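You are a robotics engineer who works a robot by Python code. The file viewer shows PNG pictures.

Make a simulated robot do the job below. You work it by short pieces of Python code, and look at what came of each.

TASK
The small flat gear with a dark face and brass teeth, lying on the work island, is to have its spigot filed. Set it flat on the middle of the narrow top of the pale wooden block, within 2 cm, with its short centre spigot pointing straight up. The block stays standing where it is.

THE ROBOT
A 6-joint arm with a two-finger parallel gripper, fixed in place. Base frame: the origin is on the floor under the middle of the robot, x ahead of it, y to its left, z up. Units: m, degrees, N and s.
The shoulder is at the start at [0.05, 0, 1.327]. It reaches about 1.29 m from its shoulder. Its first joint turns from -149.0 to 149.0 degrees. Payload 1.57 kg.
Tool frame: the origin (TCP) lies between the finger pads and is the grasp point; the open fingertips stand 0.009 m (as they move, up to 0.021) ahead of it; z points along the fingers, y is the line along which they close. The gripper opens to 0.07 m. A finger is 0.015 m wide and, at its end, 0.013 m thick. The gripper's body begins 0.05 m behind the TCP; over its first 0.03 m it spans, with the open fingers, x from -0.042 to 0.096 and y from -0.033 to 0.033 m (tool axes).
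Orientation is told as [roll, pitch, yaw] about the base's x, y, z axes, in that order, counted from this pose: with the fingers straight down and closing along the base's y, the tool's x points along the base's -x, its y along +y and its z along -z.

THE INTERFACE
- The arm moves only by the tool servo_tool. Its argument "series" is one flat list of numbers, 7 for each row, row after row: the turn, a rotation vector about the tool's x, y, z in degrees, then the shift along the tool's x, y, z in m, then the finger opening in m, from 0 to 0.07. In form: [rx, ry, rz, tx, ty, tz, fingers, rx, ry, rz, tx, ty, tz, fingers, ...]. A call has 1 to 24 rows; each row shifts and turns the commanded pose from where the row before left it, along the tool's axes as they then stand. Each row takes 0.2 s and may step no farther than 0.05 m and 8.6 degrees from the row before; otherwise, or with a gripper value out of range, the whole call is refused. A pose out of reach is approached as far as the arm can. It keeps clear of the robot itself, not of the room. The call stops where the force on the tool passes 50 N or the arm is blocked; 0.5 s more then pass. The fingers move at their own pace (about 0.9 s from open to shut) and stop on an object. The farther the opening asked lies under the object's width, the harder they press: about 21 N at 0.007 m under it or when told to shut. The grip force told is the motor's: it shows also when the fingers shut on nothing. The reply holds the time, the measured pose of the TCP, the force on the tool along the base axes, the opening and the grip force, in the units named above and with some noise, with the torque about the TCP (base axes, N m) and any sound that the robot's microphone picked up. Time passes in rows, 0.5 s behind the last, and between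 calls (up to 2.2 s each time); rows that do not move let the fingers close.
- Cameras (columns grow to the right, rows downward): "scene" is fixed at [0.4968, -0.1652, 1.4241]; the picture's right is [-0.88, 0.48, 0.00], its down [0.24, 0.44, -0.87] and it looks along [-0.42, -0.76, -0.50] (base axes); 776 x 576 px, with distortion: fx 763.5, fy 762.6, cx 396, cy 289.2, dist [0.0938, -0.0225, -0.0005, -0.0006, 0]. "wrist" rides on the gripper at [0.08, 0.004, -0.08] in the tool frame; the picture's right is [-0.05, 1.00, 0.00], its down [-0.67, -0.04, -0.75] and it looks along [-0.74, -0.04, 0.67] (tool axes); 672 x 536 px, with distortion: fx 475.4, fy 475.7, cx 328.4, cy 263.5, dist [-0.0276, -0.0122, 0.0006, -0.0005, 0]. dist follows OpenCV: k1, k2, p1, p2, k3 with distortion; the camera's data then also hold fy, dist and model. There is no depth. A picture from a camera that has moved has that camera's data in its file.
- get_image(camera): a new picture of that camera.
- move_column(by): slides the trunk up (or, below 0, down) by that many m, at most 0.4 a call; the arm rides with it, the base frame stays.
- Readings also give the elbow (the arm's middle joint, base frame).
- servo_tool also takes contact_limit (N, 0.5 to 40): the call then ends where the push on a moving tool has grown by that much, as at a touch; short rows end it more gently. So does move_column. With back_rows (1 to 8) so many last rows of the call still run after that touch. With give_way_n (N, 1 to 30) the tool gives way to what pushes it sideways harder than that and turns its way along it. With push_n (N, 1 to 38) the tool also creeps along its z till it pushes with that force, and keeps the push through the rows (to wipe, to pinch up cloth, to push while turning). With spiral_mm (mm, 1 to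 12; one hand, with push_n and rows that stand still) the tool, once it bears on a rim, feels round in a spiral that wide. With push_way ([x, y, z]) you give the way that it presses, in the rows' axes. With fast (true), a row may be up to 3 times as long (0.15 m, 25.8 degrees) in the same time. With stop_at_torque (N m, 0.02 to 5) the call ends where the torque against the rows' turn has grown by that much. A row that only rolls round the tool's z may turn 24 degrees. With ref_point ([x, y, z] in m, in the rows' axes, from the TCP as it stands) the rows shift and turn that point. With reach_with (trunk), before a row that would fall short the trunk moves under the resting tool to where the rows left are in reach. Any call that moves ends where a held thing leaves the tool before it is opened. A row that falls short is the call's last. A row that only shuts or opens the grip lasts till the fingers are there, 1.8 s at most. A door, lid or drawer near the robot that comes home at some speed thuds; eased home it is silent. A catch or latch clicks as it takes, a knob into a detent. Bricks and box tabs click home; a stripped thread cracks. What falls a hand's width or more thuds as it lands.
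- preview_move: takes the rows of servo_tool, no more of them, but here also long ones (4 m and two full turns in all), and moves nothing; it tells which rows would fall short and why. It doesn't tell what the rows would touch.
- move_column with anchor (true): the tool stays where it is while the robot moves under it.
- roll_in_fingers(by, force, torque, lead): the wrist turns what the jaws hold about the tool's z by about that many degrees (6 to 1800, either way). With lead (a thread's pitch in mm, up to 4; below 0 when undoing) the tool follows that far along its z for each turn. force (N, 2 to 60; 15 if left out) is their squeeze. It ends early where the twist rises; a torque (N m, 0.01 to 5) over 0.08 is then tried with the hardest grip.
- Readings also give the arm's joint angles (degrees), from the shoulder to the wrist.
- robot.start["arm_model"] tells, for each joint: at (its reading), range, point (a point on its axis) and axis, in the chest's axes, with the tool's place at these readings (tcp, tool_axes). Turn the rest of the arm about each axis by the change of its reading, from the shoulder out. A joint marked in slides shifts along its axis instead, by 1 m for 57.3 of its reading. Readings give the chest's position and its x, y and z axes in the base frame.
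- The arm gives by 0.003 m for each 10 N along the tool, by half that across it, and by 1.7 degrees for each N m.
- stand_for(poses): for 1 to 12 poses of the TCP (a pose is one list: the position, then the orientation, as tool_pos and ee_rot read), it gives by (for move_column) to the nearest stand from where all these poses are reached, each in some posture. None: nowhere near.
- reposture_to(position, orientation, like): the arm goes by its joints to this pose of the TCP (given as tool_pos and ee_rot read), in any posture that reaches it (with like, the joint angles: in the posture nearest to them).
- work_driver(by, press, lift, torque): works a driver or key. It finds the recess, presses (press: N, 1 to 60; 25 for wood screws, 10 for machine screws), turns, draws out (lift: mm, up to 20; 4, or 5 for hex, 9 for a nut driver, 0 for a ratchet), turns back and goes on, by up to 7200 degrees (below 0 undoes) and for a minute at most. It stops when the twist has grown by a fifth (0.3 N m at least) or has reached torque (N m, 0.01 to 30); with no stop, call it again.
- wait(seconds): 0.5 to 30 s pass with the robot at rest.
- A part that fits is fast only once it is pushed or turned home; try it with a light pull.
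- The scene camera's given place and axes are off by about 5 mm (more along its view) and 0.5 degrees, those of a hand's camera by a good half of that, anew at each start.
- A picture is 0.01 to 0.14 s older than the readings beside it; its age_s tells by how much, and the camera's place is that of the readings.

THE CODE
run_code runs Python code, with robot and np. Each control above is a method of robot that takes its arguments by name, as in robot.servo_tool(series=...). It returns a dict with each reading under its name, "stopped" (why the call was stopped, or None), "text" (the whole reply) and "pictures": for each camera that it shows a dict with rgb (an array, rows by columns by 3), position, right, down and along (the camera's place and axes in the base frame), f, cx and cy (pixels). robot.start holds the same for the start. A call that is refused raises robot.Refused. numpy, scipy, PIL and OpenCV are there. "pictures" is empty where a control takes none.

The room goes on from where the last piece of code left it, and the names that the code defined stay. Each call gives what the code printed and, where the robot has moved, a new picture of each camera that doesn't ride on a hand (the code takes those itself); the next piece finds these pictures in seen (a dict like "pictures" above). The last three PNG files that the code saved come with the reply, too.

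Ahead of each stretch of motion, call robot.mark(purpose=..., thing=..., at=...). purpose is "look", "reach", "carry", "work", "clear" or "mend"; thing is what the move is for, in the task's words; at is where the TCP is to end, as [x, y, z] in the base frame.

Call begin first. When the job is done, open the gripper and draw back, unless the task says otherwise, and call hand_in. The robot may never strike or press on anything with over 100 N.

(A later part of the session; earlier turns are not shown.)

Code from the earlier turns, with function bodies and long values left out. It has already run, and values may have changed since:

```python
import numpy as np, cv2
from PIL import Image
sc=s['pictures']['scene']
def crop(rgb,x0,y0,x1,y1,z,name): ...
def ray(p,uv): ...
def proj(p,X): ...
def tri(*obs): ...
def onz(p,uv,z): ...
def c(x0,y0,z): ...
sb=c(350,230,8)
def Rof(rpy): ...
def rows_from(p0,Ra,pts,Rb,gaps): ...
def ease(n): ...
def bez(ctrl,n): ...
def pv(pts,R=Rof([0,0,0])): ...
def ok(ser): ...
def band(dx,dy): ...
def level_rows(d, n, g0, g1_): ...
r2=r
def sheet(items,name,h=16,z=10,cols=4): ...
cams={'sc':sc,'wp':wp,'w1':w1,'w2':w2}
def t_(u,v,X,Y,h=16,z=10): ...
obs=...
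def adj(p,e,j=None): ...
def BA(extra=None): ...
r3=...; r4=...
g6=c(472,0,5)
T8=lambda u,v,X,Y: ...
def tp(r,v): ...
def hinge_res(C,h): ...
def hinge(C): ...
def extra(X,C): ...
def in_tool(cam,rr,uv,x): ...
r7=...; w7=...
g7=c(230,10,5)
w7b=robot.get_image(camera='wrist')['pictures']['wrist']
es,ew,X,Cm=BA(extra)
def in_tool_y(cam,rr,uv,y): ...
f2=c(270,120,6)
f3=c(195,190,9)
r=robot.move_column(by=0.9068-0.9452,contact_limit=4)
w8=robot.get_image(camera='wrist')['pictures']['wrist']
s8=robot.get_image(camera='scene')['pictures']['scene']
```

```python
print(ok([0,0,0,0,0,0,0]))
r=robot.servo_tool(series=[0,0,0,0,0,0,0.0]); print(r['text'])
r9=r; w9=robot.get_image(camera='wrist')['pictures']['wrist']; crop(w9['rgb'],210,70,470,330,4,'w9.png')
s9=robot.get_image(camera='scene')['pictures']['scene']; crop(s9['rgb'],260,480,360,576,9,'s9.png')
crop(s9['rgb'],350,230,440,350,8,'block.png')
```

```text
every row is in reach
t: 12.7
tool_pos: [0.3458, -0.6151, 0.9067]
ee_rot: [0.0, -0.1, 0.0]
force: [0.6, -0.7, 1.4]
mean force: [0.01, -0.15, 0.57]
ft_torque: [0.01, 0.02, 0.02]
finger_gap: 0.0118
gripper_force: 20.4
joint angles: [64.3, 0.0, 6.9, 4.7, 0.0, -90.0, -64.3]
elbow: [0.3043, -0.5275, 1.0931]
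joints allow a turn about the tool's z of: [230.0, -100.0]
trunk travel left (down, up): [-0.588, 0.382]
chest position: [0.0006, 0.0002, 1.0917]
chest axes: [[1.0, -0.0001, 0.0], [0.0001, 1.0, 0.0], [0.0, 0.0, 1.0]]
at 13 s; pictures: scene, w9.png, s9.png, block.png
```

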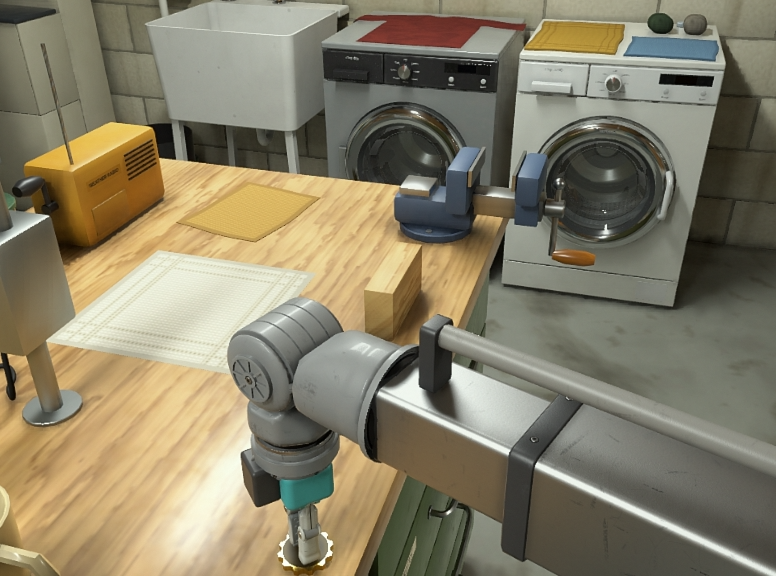

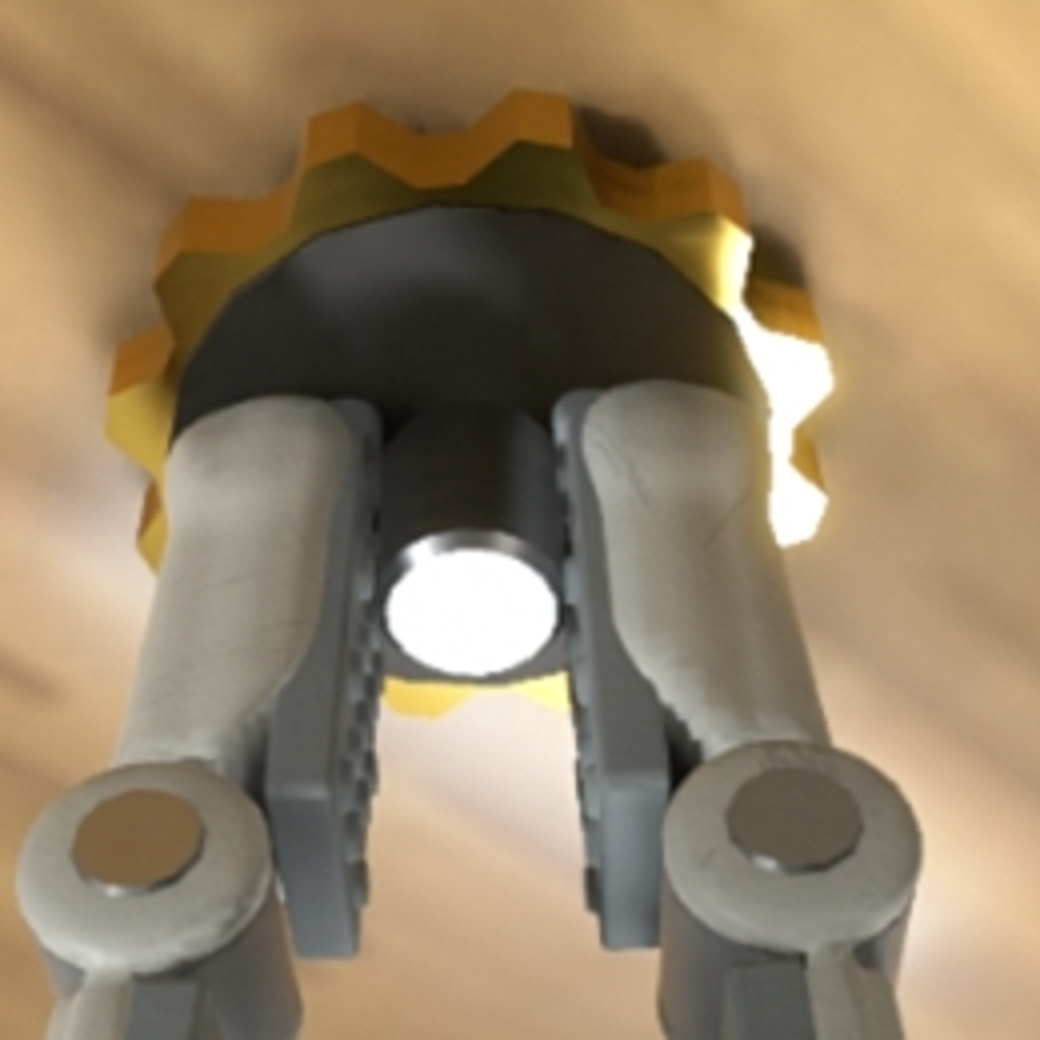

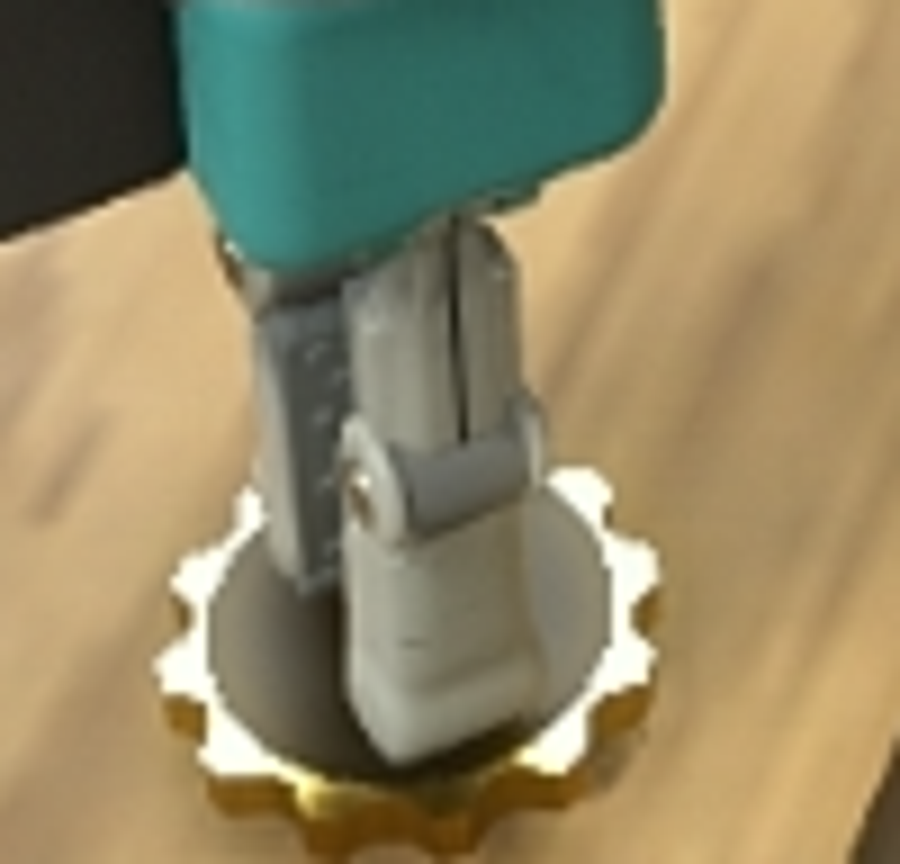

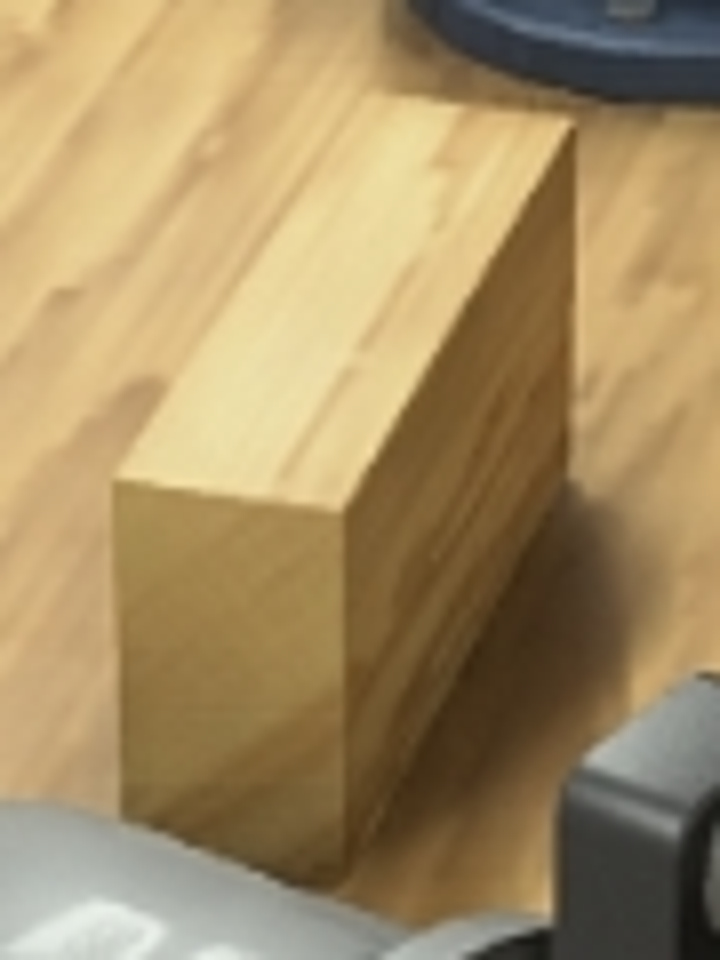

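```python
T=np.array([onz(Cm['sc'],sb(*q),X['A'][2]) for q in [(343,513),(116,479),(371,94),(574,121)]]);M=T.mean(0);print(M)
robot.mark(purpose='carry',thing='small flat gear',at=[float(M[0]),float(M[1]),0.9754])
r=robot.move_column(by=0.098); print(r['text'])
r10=r; w10=robot.get_image(camera='wrist')['pictures']['wrist']; crop(w10['rgb'],210,70,470,330,4,'w10.png')
if r['stopped'] is None and r['finger_gap']>.009:
    try:
        r=robot.reposture_to(position=[float(M[0]),float(M[1]),r['tool_pos'][2]-.0007],orientation=[0,0,0],like=r['joint angles']); print(r['text'])
        r11=r; w11=robot.get_image(camera='wrist')['pictures']['wrist']; Image.fromarray(w11['rgb']).resize((1344,1072),Image.BICUBIC).save('w11.png')
        s11=robot.get_image(camera='scene')['pictures']['scene']; crop(s11['rgb'],340,180,450,350,6,'s11.png')
    except robot.Refused as e: print('refused',e)
```

```text
[ 0.0809 -0.9387  0.9513]
t: 14.2
tool_pos: [0.3471, -0.6149, 1.0052]
ee_rot: [0.1, -0.1, 0.0]
force: [0.4, -0.1, -1.0]
ft_torque: [0.03, -0.01, 0.0]
finger_gap: 0.0118
gripper_force: 20.7
joint angles: [64.3, 0.0, 6.9, 4.7, 0.0, -90.0, -64.3]
elbow: [0.3016, -0.5236, 1.191]
trunk travel left (down, up): [-0.686, 0.284]
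chest position: [0.0, -0.0, 1.1923]
chest axes: [[1.0, -0.0001, 0.0], [0.0001, 1.0, 0.0], [0.0, 0.0, 1.0]]
t: 16.6
tool_pos: [0.0804, -0.9393, 1.0042]
ee_rot: [0.1, -0.2, 0.0]
force: [0.0, -0.1, -0.2]
ft_torque: [-0.02, -0.02, -0.01]
finger_gap: 0.0118
gripper_force: 21.1
joint angles: [88.2, 0.0, 14.1, 12.2, 0.1, -90.1, -88.1]
elbow: [0.0776, -0.8378, 1.1897]
trunk travel left (down, up): [-0.686, 0.284]
chest position: [0.0004, -0.0002, 1.1902]
chest axes: [[1.0, 0.0, 0.0002], [0.0, 1.0, 0.0002], [-0.0002, -0.0002, 1.0]]
at 17 s; pictures: scene, w10.png, w11.png, s11.png
```

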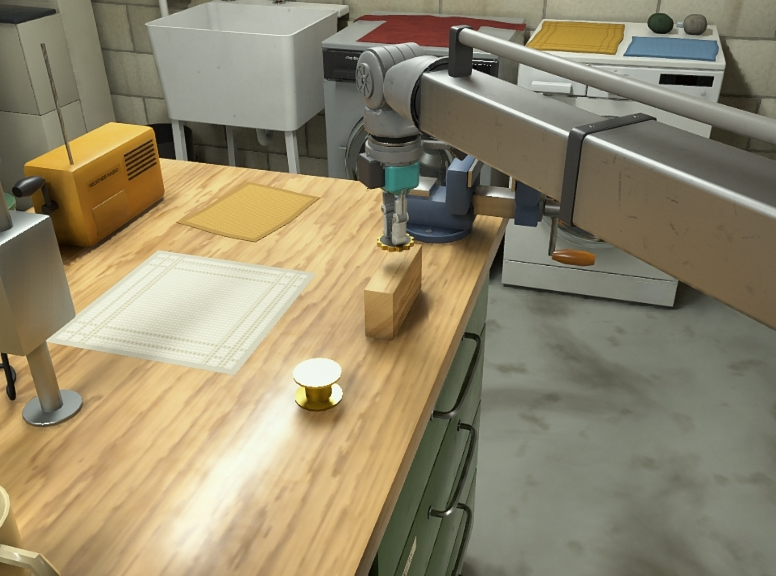

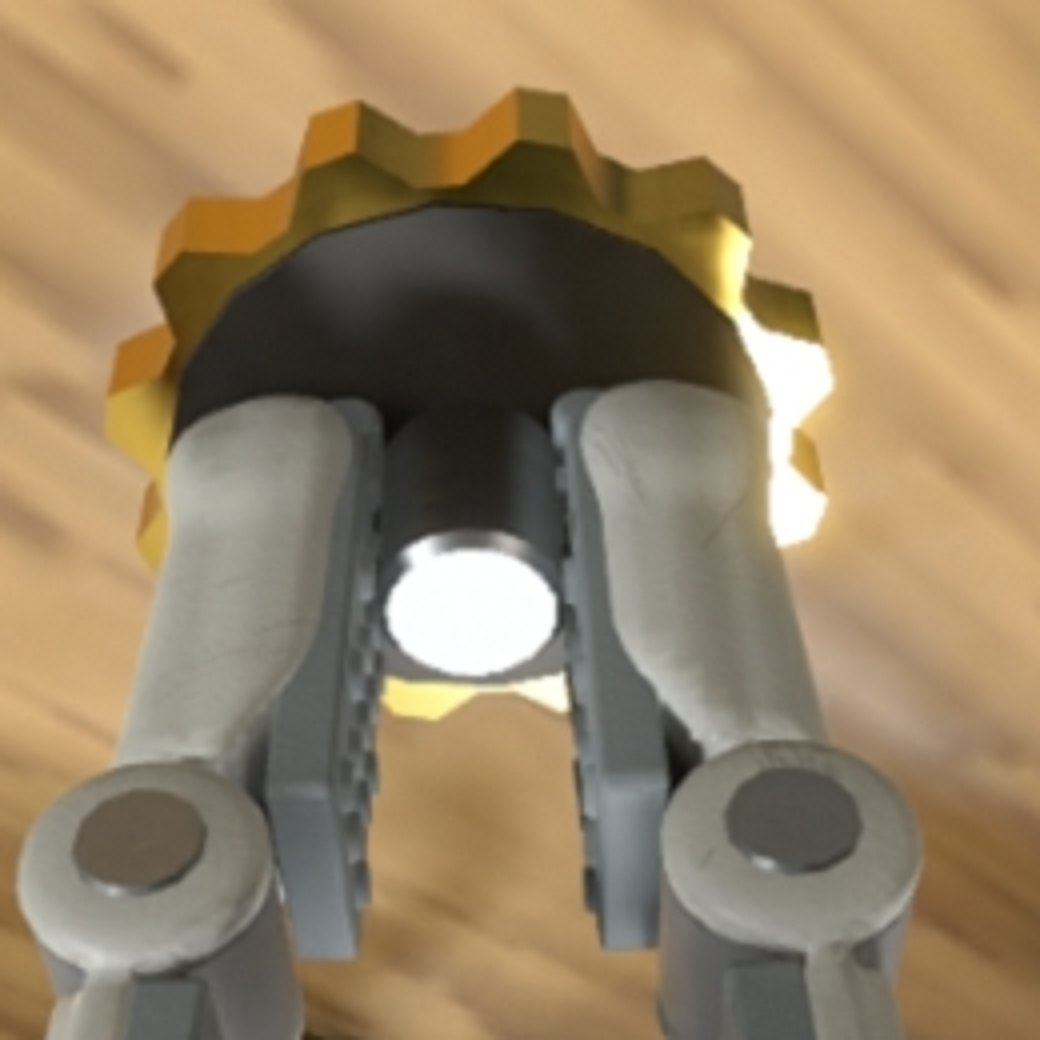

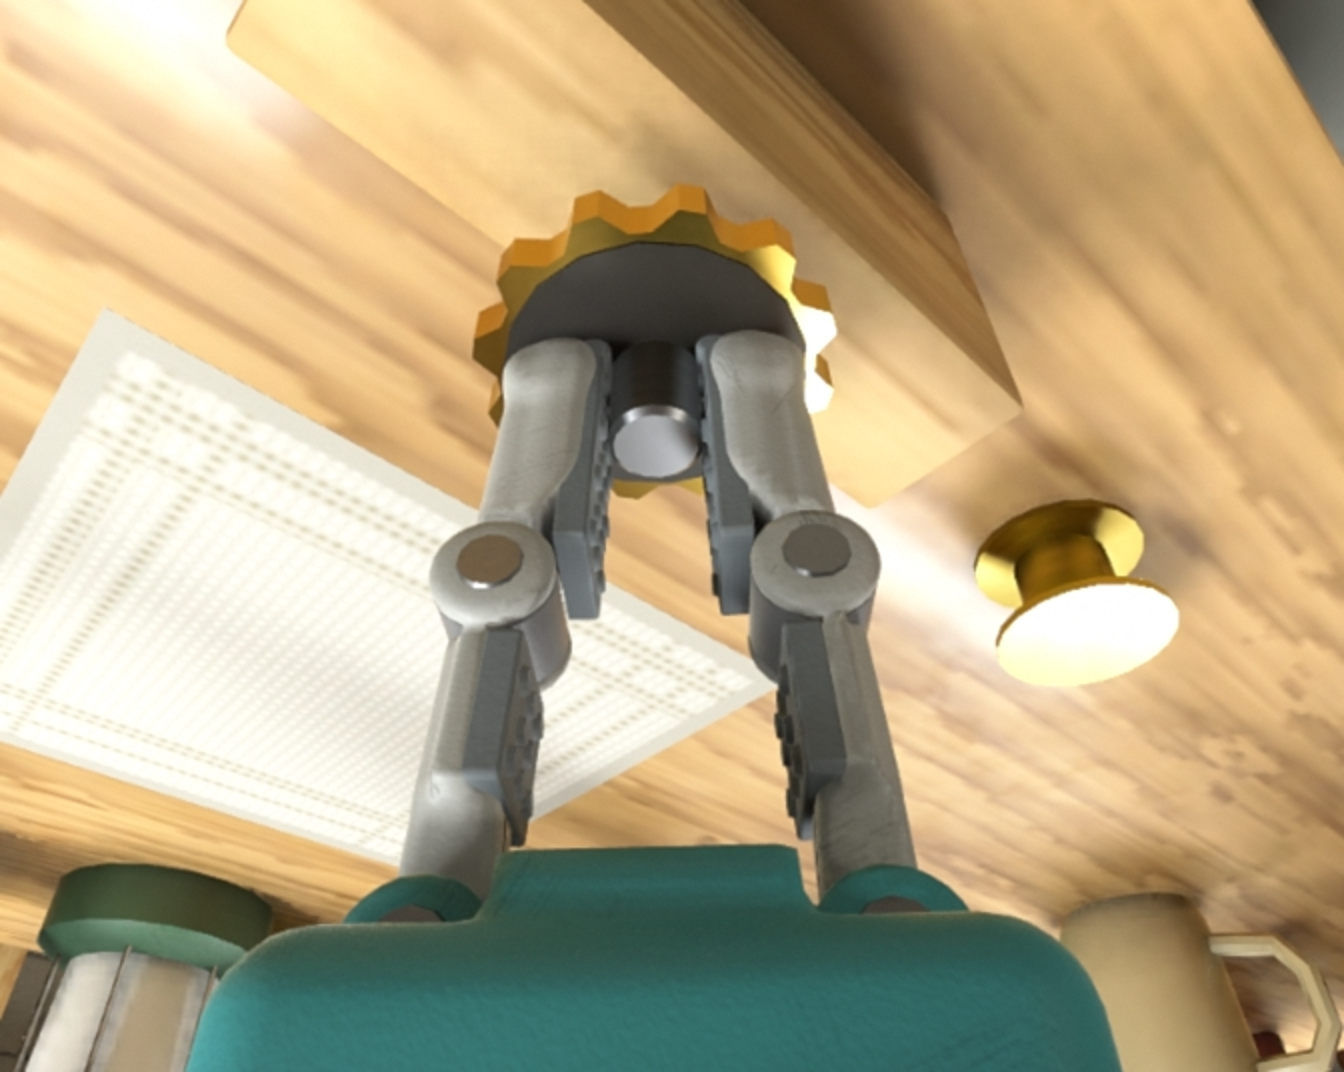

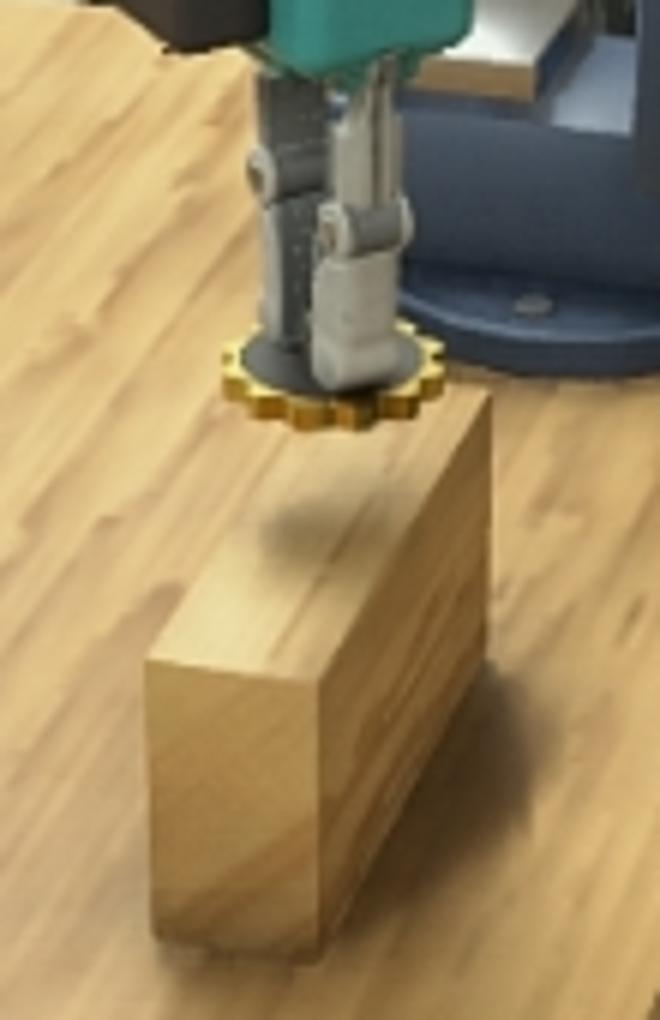

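```python
h2=c(0,0,2); cw=adj(w11,ew)
for n,a,b in [('A',(343,513),(1024,409)),('near left',(116,479),(871,508)),('far left',(371,94),(227,45))]:
    print(n,tri((Cm['sc'],sb(*a)),(cw,h2(*b))),onz(cw,h2(*b),M[2]))
print('middle',(onz(cw,h2(1024,409),M[2])+onz(cw,h2(227,45),M[2]))/2)
print('spigot',onz(cw,h2(656,446),r11['tool_pos'][2]-.0058))
```

```text
A (array([ 0.1178, -0.8739,  0.9518]), [np.float64(0.000829102285102129), np.float64(0.0008291022851017509)]) [ 0.1174 -0.8732  0.9513]
near left (array([ 0.1439, -0.8999,  0.9519]), [np.float64(0.0007980226799629652), np.float64(0.0007980226799630368)]) [ 0.1437 -0.8993  0.9513]
far left (array([ 0.0444, -0.9996,  0.9518]), [np.float64(0.0008308603056240765), np.float64(0.0008308603056240343)]) [ 0.044  -0.9992  0.9513]
middle [ 0.0807 -0.9362  0.9513]
spigot [ 0.0792 -0.9414  0.9984]
at 17 s; pictures: none, as the robot has not moved
```

```python
robot.mark(purpose='carry',thing='small flat gear',at=[0.0805,-0.939,0.975])
r=robot.move_column(by=-0.0308,contact_limit=3); print(r['text'])
r12=r; w12=robot.get_image(camera='wrist')['pictures']['wrist']; Image.fromarray(w12['rgb']).resize((1344,1072),Image.BICUBIC).save('w12.png')
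s12=robot.get_image(camera='scene')['pictures']['scene']; crop(s12['rgb'],340,180,450,350,6,'s12.png')
```

```text
t: 19.1
tool_pos: [0.0799, -0.9392, 0.9765]
ee_rot: [0.0, -0.1, 0.0]
force: [-0.1, -0.3, 2.9]
ft_torque: [-0.04, -0.01, -0.03]
finger_gap: 0.0118
gripper_force: 21.0
joint angles: [88.1, 0.0, 14.1, 12.2, 0.0, -90.0, -88.1]
elbow: [0.0785, -0.8372, 1.1634]
trunk travel left (down, up): [-0.658, 0.312]
chest position: [0.0009, -0.0005, 1.1621]
chest axes: [[1.0, 0.0, 0.0001], [0.0, 1.0, -0.0001], [-0.0001, 0.0001, 1.0]]
stopped: the force on the tool changed by as much as was asked; the commanded pose is now the measured one
at 19 s; pictures: scene, w12.png, s12.png
```

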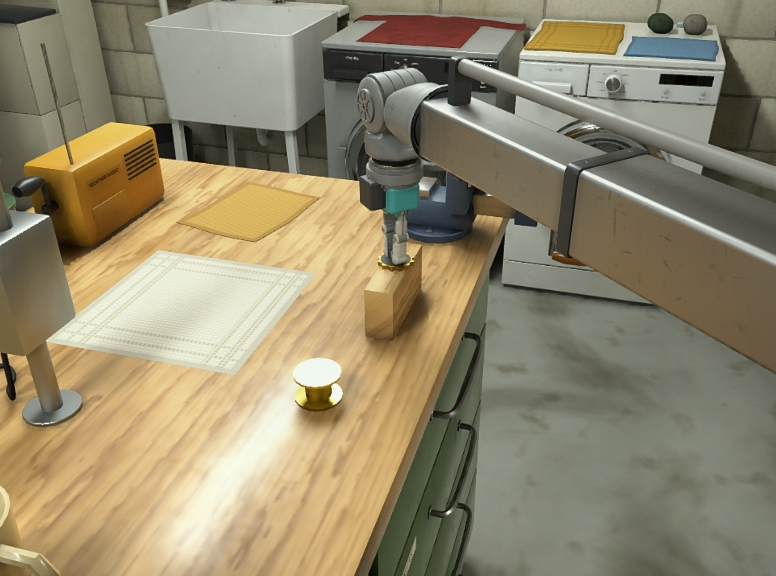

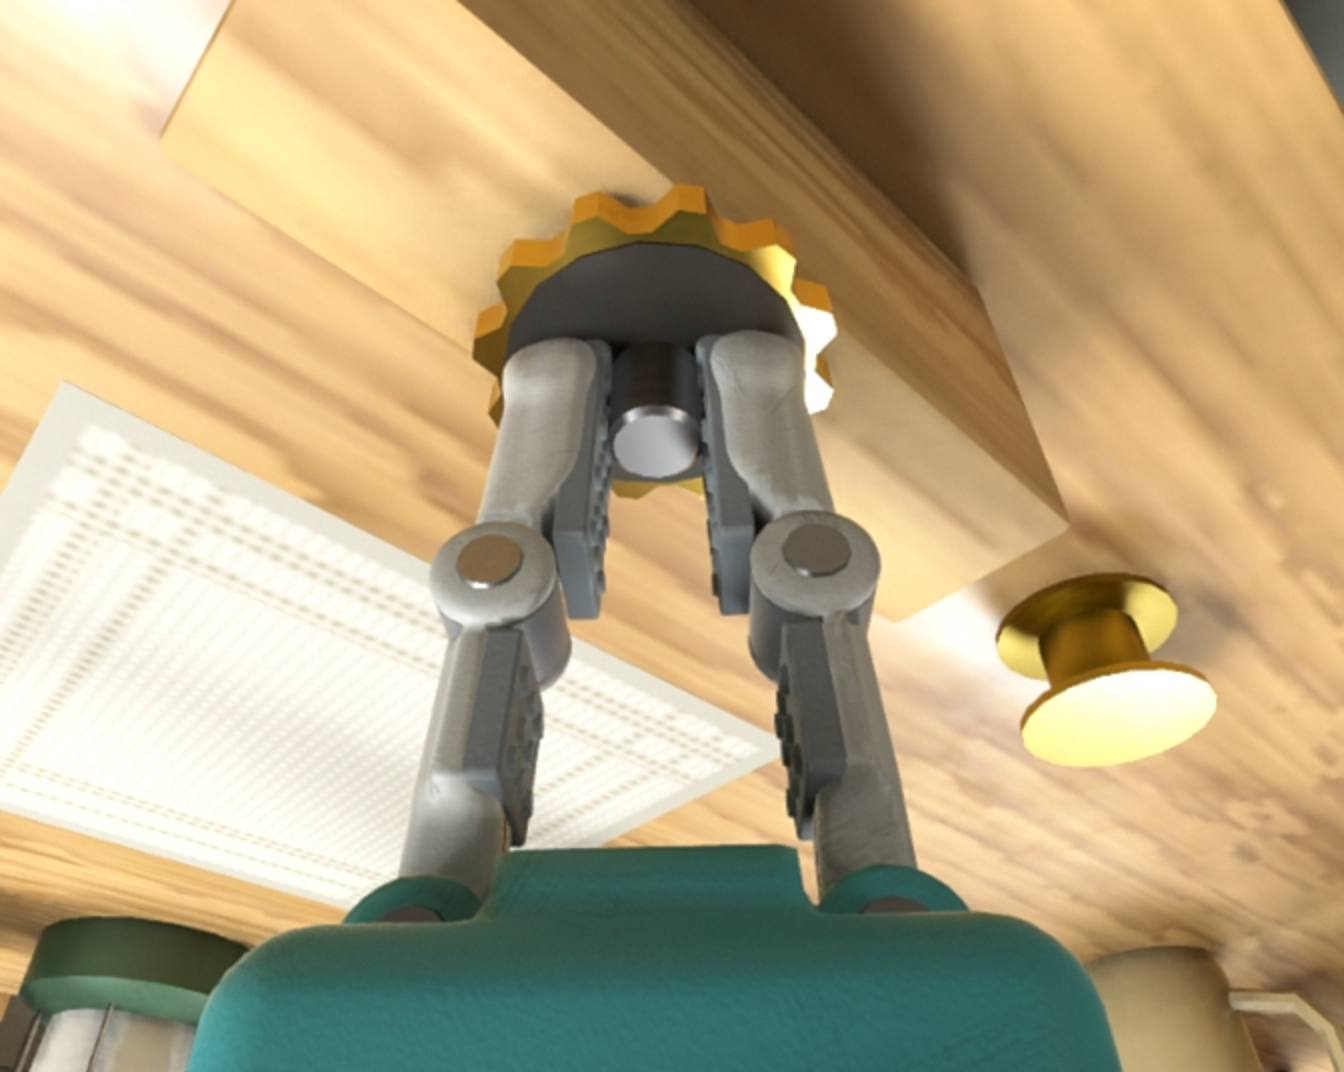

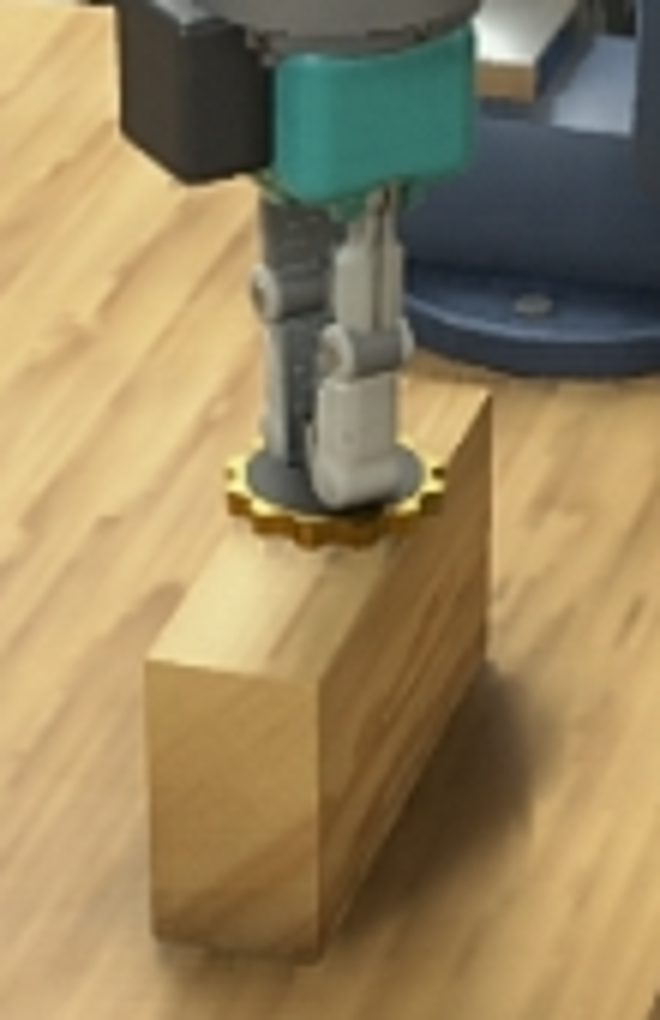

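```python
robot.mark(purpose='clear',thing='small flat gear',at=[0.080,-0.939,1.116])
r=robot.servo_tool(series=[0,0,0,0,0,0,0.06]); print(r['text'])
if r['finger_gap']>.03:
    r=robot.move_column(by=0.14); print(r['text'])
r13=r; w13=robot.get_image(camera='wrist')['pictures']['wrist']; Image.fromarray(w13['rgb']).save('w13.png')
s13=robot.get_image(camera='scene')['pictures']['scene']; crop(s13['rgb'],350,230,440,350,8,'s13.png')
```

```text
t: 20.0
tool_pos: [0.0796, -0.9393, 0.977]
ee_rot: [0.0, -0.1, 0.0]
force: [-0.4, -1.2, -0.5]
mean force: [0.06, -0.18, 0.66]
ft_torque: [0.01, 0.01, -0.02]
finger_gap: 0.0597
gripper_force: 0.1
joint angles: [88.1, 0.0, 14.1, 12.2, 0.0, -90.0, -88.1]
elbow: [0.0784, -0.8404, 1.1633]
joints allow a turn about the tool's z of: [260.0, -80.0]
trunk travel left (down, up): [-0.658, 0.312]
chest position: [-0.0004, 0.0006, 1.1622]
chest axes: [[1.0, 0.0, 0.0001], [0.0, 1.0, 0.0001], [-0.0001, -0.0001, 1.0]]
t: 22.1
tool_pos: [0.0809, -0.9383, 1.1161]
ee_rot: [0.0, -0.1, 0.0]
force: [-0.3, -0.4, -0.5]
ft_torque: [0.04, 0.0, 0.01]
finger_gap: 0.0597
gripper_force: 0.0
joint angles: [88.2, 0.0, 14.1, 12.2, 0.0, -90.0, -88.1]
elbow: [0.0765, -0.8388, 1.301]
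trunk travel left (down, up): [-0.798, 0.172]
chest position: [-0.0004, 0.0001, 1.3024]
chest axes: [[1.0, 0.0, 0.0001], [0.0, 1.0, 0.0001], [-0.0001, -0.0001, 1.0]]
at 22 s; pictures: scene, w13.png, s13.png
```

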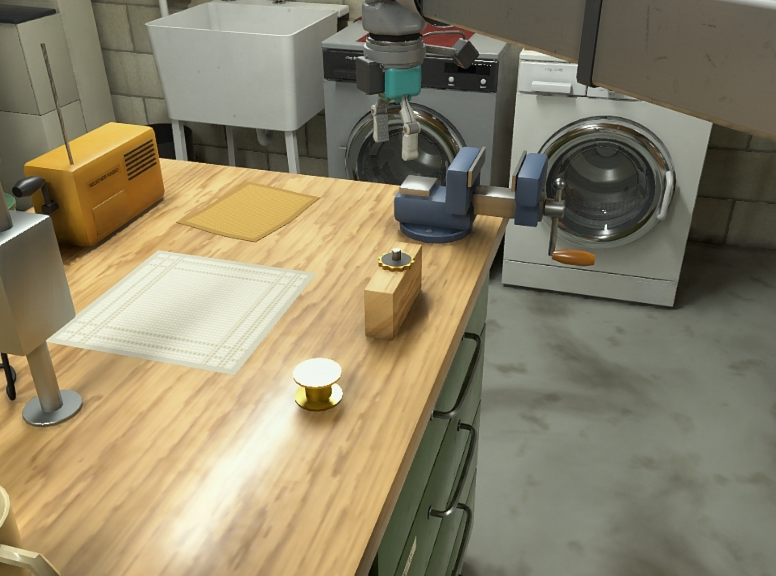

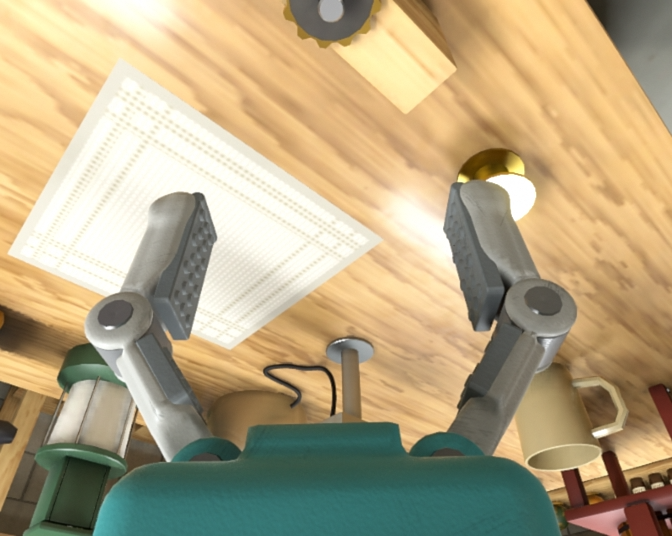

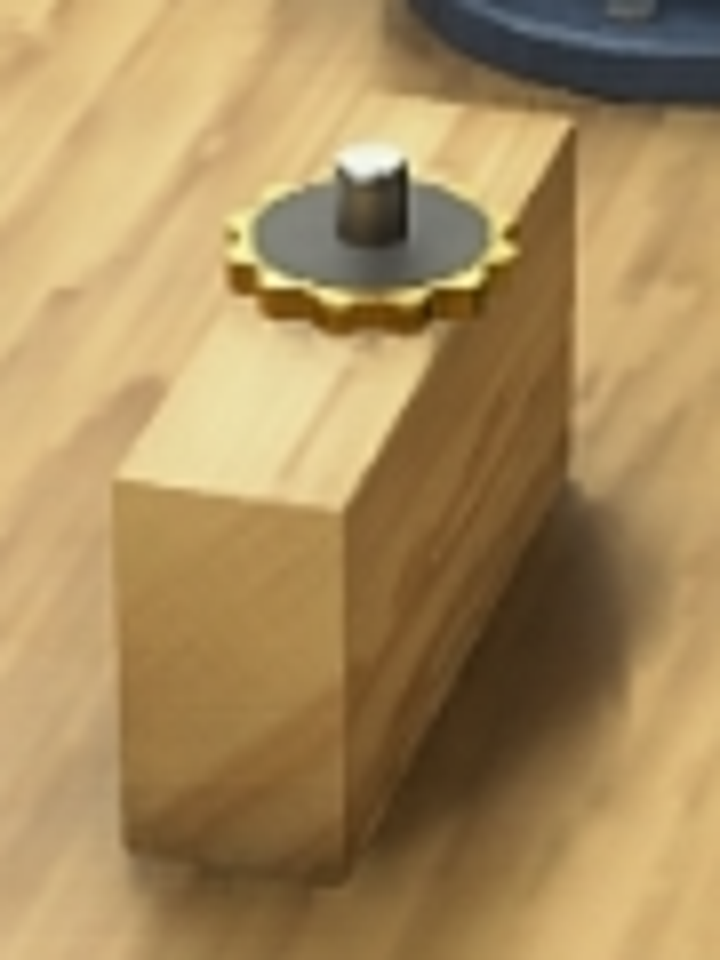

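```python
w14=robot.get_image(camera='wrist')['pictures']['wrist']; s14=robot.get_image(camera='scene')['pictures']['scene']
cw=adj(w14,ew)
S,e=tri((Cm['sc'],sb(371,161)),(cw,(331,10))); A2,e2=tri((Cm['sc'],sb(343,513)),(cw,(457,69)))
print(S,e,A2,e2,'offset from middle',S[:2]-M[:2],(S-A2)[:2]-(M-T[0])[:2])
Image.fromarray(np.hstack([sc['rgb'],s14['rgb']])).save('cmp.png')
crop(w14['rgb'],260,0,480,130,4,'w14.png')
```

```text
[ 0.0783 -0.9383  0.9745] [np.float64(0.00018618703478645514), np.float64(0.00018618703478635211)] [ 0.1195 -0.8721  0.9535] [np.float64(0.00014662049859221147), np.float64(0.00014662049859217352)] offset from middle [-0.0026  0.0004] [-0.0043 -0.0031]
at 22 s; pictures: cmp.png, w14.png
```

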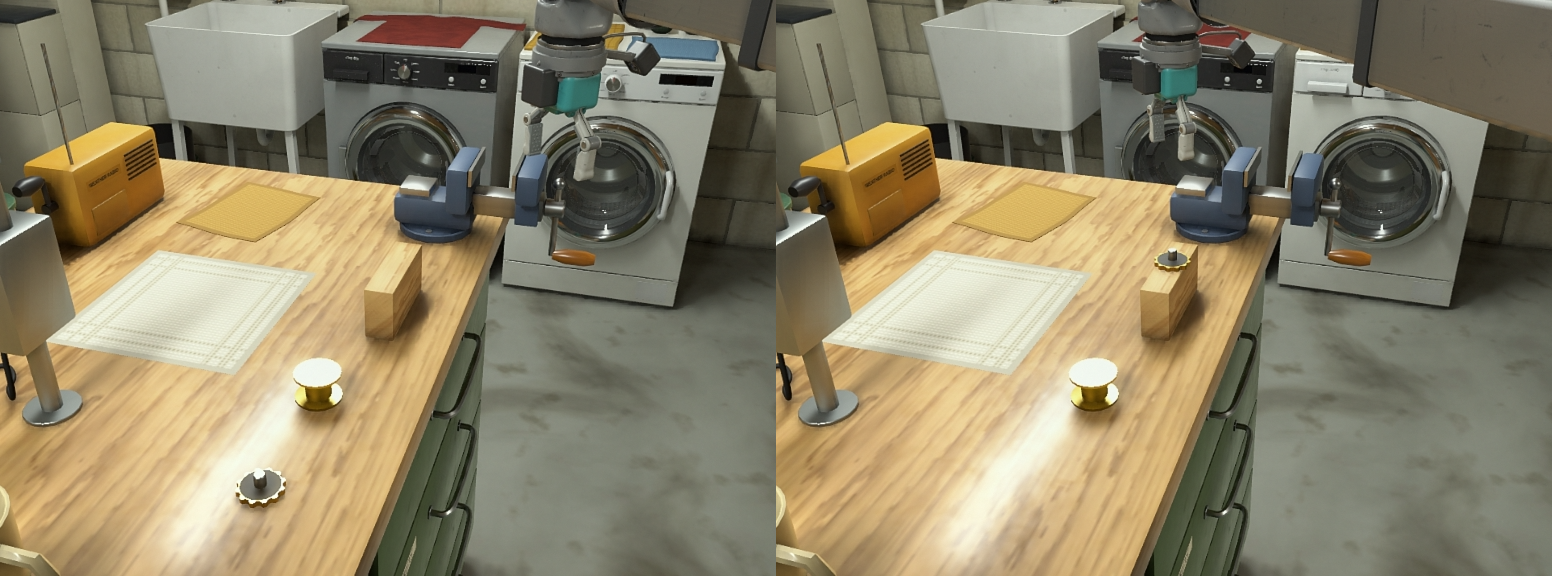

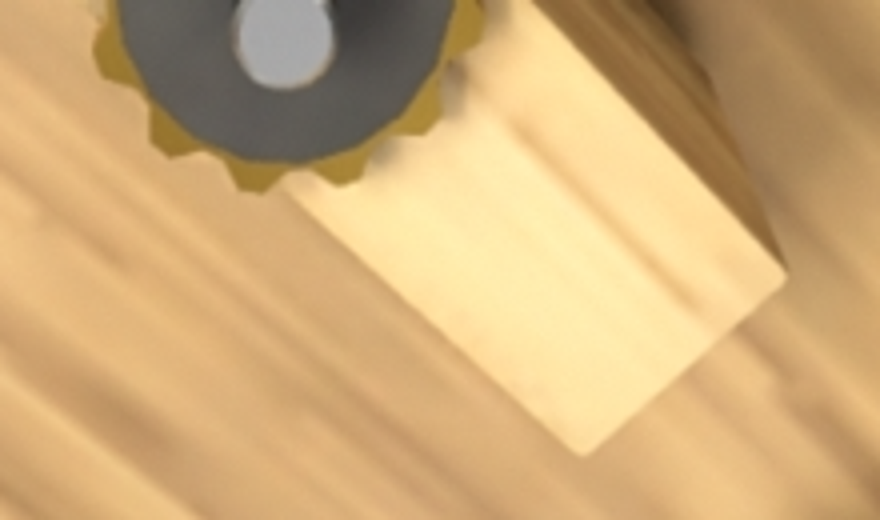

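Request:
hand_in()

```text
Handed in.
```

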